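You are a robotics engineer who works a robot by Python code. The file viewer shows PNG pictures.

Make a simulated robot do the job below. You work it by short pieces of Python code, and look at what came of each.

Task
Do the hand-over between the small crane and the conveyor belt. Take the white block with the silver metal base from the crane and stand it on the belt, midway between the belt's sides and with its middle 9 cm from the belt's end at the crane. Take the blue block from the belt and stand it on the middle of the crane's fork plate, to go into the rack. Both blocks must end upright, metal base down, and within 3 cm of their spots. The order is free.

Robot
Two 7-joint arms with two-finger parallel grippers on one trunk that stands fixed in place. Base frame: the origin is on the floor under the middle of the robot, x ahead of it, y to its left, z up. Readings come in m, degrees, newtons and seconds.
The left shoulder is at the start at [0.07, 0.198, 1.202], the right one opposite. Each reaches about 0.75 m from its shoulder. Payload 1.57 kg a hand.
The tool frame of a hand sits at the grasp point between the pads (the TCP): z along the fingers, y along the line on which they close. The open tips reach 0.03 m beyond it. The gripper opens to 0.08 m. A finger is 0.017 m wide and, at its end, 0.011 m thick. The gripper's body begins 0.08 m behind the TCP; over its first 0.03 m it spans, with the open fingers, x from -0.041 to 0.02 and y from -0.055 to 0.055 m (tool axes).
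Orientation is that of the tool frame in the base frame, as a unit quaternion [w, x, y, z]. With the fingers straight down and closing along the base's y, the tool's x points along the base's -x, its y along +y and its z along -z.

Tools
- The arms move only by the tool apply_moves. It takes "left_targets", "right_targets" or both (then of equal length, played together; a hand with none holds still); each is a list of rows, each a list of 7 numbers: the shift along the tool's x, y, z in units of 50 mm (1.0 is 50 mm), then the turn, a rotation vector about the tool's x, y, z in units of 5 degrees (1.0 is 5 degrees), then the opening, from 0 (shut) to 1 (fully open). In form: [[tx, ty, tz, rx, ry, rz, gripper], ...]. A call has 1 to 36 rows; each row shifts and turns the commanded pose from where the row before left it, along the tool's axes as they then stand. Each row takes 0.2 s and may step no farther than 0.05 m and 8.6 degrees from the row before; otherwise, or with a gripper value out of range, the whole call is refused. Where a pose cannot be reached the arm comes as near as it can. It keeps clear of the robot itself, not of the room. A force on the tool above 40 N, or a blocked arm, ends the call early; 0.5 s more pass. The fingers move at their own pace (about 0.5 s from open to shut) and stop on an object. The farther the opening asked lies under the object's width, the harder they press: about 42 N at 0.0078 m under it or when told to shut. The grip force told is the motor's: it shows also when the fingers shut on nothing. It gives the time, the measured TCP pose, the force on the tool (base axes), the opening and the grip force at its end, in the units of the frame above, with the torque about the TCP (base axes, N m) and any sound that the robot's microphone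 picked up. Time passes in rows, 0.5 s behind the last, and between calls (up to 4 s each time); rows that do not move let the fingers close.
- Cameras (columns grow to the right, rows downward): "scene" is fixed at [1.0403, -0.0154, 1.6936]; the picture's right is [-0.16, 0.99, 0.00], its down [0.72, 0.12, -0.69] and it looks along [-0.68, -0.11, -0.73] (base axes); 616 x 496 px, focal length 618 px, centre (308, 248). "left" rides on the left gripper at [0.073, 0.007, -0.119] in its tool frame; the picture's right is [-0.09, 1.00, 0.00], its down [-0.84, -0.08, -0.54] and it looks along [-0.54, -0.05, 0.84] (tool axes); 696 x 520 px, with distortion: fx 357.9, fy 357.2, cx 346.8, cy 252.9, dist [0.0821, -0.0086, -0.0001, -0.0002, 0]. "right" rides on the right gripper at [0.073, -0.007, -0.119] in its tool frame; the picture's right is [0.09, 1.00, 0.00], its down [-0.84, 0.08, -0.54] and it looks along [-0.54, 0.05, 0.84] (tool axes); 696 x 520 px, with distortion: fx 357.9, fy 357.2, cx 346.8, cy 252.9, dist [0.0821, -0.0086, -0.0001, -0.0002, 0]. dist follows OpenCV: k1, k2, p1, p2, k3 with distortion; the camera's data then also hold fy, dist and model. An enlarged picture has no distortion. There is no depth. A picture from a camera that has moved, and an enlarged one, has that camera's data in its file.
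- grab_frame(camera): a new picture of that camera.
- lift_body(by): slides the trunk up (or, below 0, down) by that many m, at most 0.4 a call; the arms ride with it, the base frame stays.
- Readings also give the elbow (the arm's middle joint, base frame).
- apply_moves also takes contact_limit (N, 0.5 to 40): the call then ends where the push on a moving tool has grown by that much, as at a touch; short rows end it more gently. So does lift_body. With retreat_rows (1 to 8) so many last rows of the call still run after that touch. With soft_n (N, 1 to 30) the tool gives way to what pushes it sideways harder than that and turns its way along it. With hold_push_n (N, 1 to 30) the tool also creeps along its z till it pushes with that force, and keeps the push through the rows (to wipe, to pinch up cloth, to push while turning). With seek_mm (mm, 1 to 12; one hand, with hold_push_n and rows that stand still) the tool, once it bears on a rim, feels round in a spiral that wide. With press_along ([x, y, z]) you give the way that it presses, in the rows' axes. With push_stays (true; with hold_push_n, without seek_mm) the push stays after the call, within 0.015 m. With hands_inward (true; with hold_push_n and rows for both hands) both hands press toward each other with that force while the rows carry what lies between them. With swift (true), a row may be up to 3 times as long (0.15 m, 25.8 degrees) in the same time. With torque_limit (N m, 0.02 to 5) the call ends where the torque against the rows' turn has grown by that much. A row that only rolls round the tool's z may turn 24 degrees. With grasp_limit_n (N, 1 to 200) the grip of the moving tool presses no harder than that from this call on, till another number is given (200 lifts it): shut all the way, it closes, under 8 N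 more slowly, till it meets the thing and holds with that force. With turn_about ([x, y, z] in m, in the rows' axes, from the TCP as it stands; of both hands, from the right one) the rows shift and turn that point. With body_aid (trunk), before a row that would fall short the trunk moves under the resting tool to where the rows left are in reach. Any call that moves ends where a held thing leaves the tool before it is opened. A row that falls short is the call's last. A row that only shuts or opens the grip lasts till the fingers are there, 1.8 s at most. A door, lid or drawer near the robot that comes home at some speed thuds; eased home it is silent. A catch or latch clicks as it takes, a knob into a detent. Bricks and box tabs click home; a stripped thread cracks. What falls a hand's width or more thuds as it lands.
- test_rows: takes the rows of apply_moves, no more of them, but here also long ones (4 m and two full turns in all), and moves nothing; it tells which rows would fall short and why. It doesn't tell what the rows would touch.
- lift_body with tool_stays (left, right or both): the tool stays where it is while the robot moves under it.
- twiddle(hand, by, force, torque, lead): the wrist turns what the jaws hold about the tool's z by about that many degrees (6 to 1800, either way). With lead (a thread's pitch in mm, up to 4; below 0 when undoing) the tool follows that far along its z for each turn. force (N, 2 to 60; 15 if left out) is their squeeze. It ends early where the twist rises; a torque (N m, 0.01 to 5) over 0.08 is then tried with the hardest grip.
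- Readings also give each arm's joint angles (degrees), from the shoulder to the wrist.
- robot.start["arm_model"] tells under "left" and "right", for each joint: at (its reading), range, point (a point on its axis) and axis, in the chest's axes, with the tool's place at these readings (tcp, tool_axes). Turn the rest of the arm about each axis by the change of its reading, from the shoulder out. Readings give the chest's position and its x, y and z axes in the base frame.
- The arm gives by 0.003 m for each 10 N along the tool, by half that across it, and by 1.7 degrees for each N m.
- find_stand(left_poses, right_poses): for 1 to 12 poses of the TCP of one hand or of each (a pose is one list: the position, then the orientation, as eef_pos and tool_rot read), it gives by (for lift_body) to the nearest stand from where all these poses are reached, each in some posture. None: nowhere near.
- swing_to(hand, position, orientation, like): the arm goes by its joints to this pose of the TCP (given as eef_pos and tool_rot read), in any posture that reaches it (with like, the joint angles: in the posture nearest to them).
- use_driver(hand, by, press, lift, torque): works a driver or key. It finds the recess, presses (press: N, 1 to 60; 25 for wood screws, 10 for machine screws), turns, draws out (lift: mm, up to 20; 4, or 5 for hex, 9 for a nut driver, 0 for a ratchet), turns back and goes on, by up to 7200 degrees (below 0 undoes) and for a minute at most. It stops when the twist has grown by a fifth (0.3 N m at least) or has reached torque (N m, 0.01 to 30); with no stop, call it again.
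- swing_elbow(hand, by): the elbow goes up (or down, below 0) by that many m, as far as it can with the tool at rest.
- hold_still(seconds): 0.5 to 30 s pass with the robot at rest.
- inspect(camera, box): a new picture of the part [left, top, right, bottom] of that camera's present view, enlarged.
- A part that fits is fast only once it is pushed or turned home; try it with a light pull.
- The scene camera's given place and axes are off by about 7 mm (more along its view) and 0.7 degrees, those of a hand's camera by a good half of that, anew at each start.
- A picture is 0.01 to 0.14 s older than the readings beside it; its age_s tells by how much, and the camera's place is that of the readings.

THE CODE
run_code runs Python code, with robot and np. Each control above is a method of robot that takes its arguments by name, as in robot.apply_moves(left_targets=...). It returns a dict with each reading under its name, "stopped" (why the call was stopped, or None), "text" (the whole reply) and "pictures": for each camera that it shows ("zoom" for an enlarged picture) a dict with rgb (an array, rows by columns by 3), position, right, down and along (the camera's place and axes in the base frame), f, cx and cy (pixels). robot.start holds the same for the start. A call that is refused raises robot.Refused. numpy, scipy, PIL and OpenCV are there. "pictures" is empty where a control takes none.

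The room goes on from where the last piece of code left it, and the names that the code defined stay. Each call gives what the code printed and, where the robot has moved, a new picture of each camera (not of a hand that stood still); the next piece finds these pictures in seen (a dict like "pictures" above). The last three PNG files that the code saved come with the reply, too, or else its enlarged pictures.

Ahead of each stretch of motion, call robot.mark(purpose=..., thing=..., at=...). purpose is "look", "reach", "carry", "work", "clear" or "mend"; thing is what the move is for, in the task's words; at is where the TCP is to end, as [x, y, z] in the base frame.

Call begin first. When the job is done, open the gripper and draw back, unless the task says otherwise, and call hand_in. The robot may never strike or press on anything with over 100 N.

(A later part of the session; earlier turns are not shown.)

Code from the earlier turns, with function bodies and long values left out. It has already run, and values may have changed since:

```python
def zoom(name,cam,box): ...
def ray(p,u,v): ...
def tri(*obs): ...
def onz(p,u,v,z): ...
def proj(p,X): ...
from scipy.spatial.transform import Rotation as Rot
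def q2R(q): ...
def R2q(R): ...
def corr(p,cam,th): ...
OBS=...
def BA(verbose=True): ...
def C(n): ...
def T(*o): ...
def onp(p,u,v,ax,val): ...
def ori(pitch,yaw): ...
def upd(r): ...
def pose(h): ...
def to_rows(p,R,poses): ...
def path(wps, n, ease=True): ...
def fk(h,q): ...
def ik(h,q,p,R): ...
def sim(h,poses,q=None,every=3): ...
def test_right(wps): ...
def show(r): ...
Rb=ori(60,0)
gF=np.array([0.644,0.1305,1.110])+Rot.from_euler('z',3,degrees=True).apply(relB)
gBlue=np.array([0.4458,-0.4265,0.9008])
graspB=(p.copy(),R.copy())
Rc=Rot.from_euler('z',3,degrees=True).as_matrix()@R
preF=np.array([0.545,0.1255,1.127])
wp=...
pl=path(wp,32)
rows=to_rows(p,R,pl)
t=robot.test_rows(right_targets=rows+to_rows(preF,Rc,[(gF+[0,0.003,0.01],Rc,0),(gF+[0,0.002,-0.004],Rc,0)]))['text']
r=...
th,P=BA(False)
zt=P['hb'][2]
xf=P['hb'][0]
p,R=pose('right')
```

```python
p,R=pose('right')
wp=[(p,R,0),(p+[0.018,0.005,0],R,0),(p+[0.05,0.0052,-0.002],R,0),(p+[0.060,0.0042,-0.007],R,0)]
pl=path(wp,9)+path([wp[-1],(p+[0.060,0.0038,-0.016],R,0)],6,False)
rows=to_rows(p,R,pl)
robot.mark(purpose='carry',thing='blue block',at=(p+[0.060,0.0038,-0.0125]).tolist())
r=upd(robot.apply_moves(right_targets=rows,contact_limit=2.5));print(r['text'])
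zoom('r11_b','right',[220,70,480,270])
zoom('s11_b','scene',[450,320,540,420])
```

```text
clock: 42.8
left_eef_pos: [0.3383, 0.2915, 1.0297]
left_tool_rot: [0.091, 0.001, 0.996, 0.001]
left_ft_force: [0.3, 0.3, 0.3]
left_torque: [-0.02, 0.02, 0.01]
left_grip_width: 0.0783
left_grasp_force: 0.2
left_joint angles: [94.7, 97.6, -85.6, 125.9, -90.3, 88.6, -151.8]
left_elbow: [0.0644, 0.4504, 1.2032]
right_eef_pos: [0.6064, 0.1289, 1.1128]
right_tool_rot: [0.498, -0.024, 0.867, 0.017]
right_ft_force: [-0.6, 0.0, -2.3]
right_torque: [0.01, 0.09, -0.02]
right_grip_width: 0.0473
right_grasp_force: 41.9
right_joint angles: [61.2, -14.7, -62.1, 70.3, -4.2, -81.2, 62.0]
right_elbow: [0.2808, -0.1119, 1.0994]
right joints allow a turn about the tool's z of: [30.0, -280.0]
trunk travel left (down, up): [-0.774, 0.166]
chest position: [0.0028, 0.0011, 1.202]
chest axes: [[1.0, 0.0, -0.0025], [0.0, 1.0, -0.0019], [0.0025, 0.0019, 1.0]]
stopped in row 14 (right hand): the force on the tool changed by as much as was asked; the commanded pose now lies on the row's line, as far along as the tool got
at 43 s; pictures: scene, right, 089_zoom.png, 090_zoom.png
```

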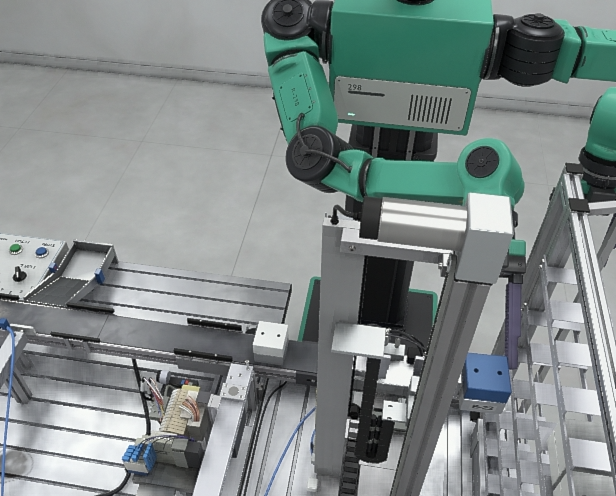

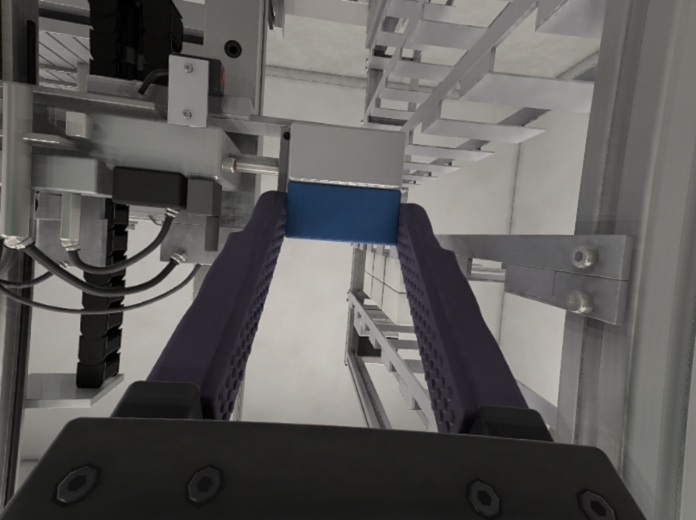

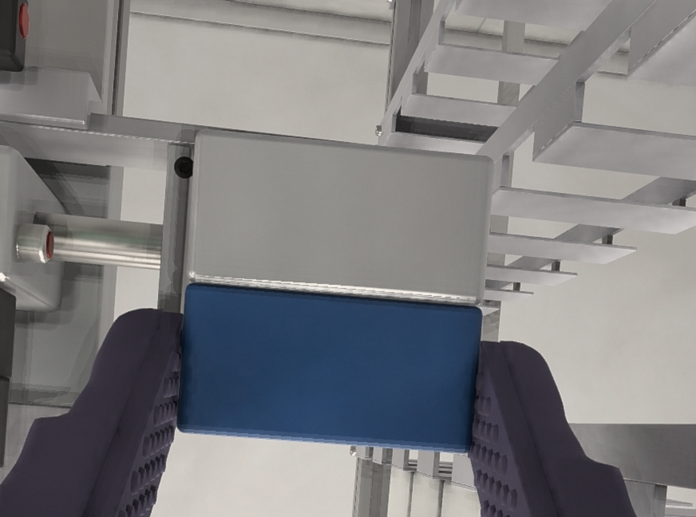

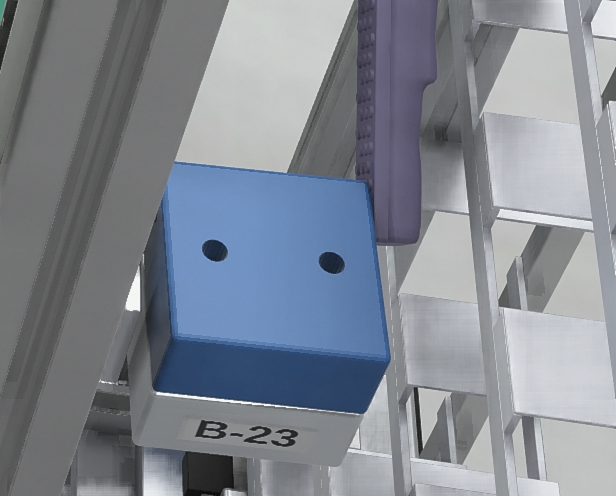

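```python
p,R=pose('right')
q=p+[-0.0005,0,-0.0009]
ax=R[:,2]
end=np.array([0.47,0.07,1.165])
pl=[(q,R,0),(q,R,0.72),(q,R,0.72),(q,R,0.72)]+path([(q,R,0.72),(q-0.04*ax,R,0.72),(q-0.085*ax+[0,-0.014,0],R,0.72),(end,R,1)],12)+[(end,R,1)]
rows=to_rows(p,R,pl)
for x in pl[3:]: print(np.round(x[0],3),round(x[2],2))
t=robot.test_rows(right_targets=rows)['text'];print(t)
if t.startswith('every row'):
    robot.mark(purpose='clear',thing='blue block',at=end.tolist())
    r=upd(robot.apply_moves(right_targets=rows));print(r['text'])
    zoom('r12_b','right',[330,100,510,235])
    zoom('s12_b','scene',[450,320,540,420])
    zoom('s12_w','scene',[220,290,340,400])
```

```text
[0.606 0.129 1.112] 0.72
[0.6   0.129 1.115] 0.72
[0.591 0.128 1.12 ] 0.72
[0.58  0.128 1.127] 0.72
[0.567 0.126 1.135] 0.72
[0.553 0.121 1.145] 0.72
[0.538 0.113 1.153] 0.72
[0.523 0.105 1.157] 0.77
[0.508 0.097 1.161] 0.83
[0.495 0.088 1.163] 0.89
[0.484 0.08  1.164] 0.94
[0.476 0.074 1.165] 0.98
[0.47  0.07  1.165] 1.0
[0.47  0.07  1.165] 1
every row is in reach
clock: 46.7
left_eef_pos: [0.3381, 0.2913, 1.0299]
left_tool_rot: [0.091, 0.001, 0.996, 0.001]
left_ft_force: [-0.4, 0.8, 0.4]
left_torque: [0.03, 0.03, -0.01]
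left_grip_width: 0.0783
left_grasp_force: 0.1
left_joint angles: [94.6, 97.5, -85.8, 125.8, -90.4, 88.4, -151.8]
left_elbow: [0.0649, 0.4497, 1.2046]
right_eef_pos: [0.4667, 0.0703, 1.1661]
right_tool_rot: [0.501, -0.022, 0.865, 0.015]
right_ft_force: [0.5, 0.1, 0.3]
right_torque: [0.0, 0.04, -0.02]
right_grip_width: 0.0783
right_grasp_force: 0.1
right_joint angles: [51.1, -8.0, -62.4, 112.4, -11.2, -112.4, 56.0]
right_elbow: [0.269, -0.1384, 1.0583]
right joints allow a turn about the tool's z of: [30.0, -290.0]
trunk travel left (down, up): [-0.774, 0.166]
chest position: [0.0017, 0.0014, 1.2012]
chest axes: [[1.0, 0.0, -0.0018], [0.0, 1.0, -0.0015], [0.0018, 0.0015, 1.0]]
at 47 s; pictures: scene, right, 094_zoom.png, 095_zoom.png, 096_zoom.png
```

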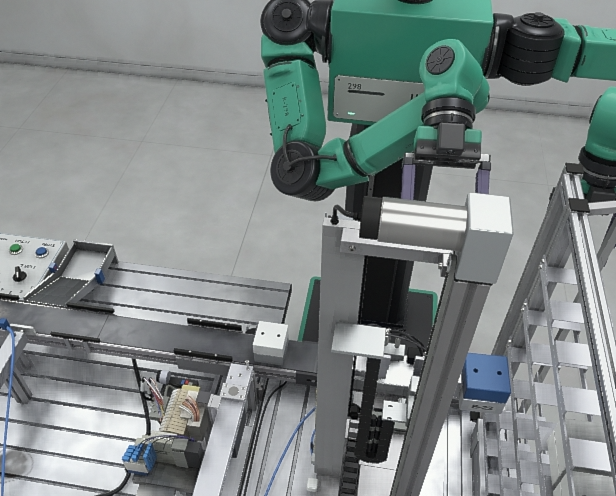

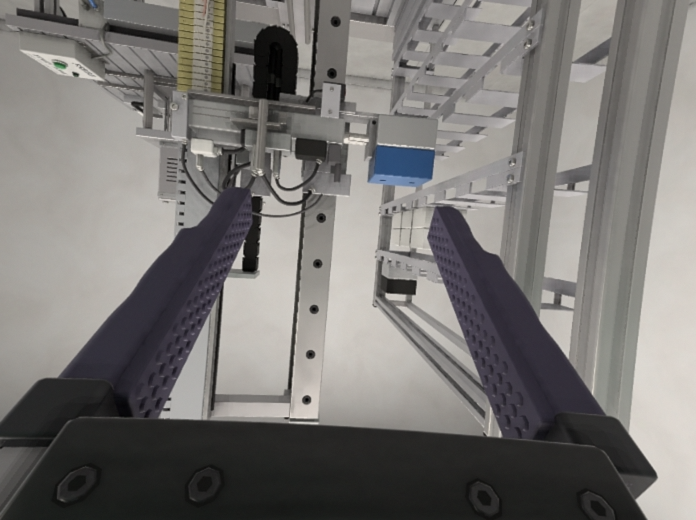

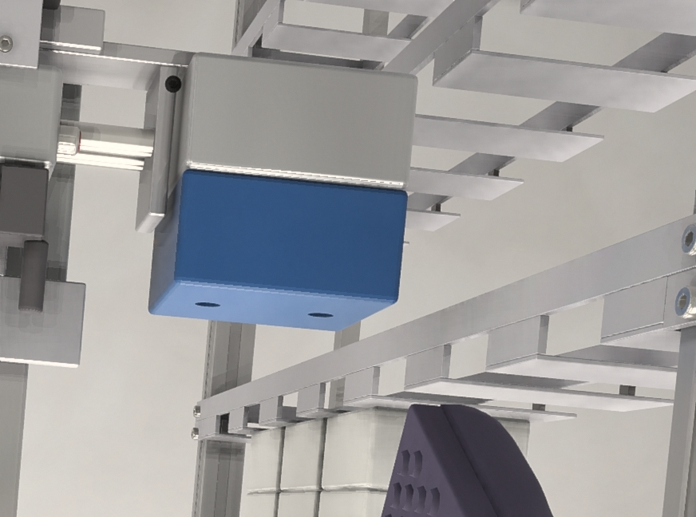

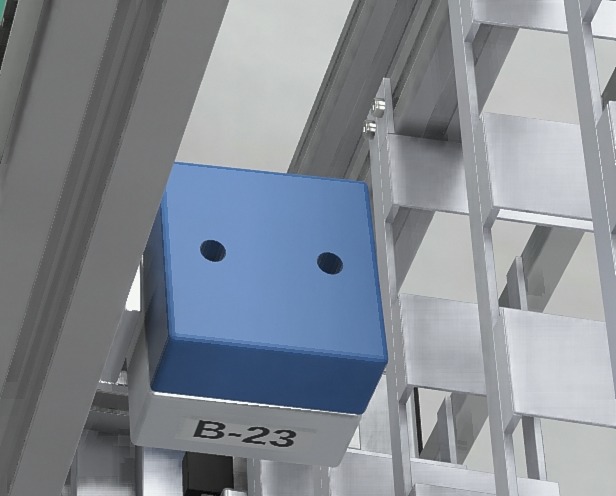

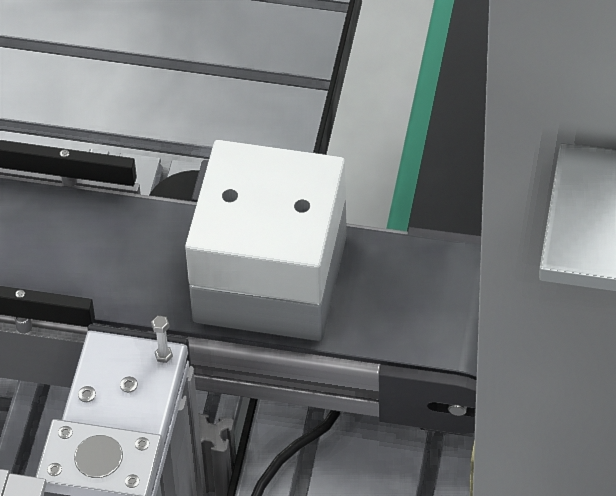

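```python
a=T(('r12_b',207,304),('s12_b',213,250));b=T(('r12_b',321,315),('s12_b',330,263))
print('blue',a,b,(a[0]+b[0])/2)
print('fork',[onz(C('s7_f'),u,v,P['fe'][2]) for u,v in [(420,242),(424,331),(165,292)]])
a=T(('r7_w',209,301),('s12_w',230,196));b=T(('r7_w',296,310),('s12_w',302,206));print('white',(a[0]+b[0])/2)
print('belt sides',P['pn'],P['pf'],'end',T(('l_end',470,160),('r_end',519,186)))
```

```text
blue (array([0.6448, 0.1163, 1.1096]), [0.0001, 0.0001]) (array([0.644 , 0.1424, 1.1096]), [0.0, 0.0]) [0.6444  0.12935 1.1096 ]
fork [array([0.634 , 0.1521, 1.0618]), array([0.6532, 0.1519, 1.0618]), array([0.6528, 0.104 , 1.0618])]
white [ 0.4869  -0.1593   0.89875]
belt sides [ 0.45737766 -0.11271577  0.84835349] [ 0.51382698 -0.11320287  0.84728964] end (array([ 0.4534, -0.0691,  0.8327]), [0.0005, 0.0005])
at 47 s; pictures: none, as the robot has not moved
```

Request:
hand_in()

```text
Handed in.
```

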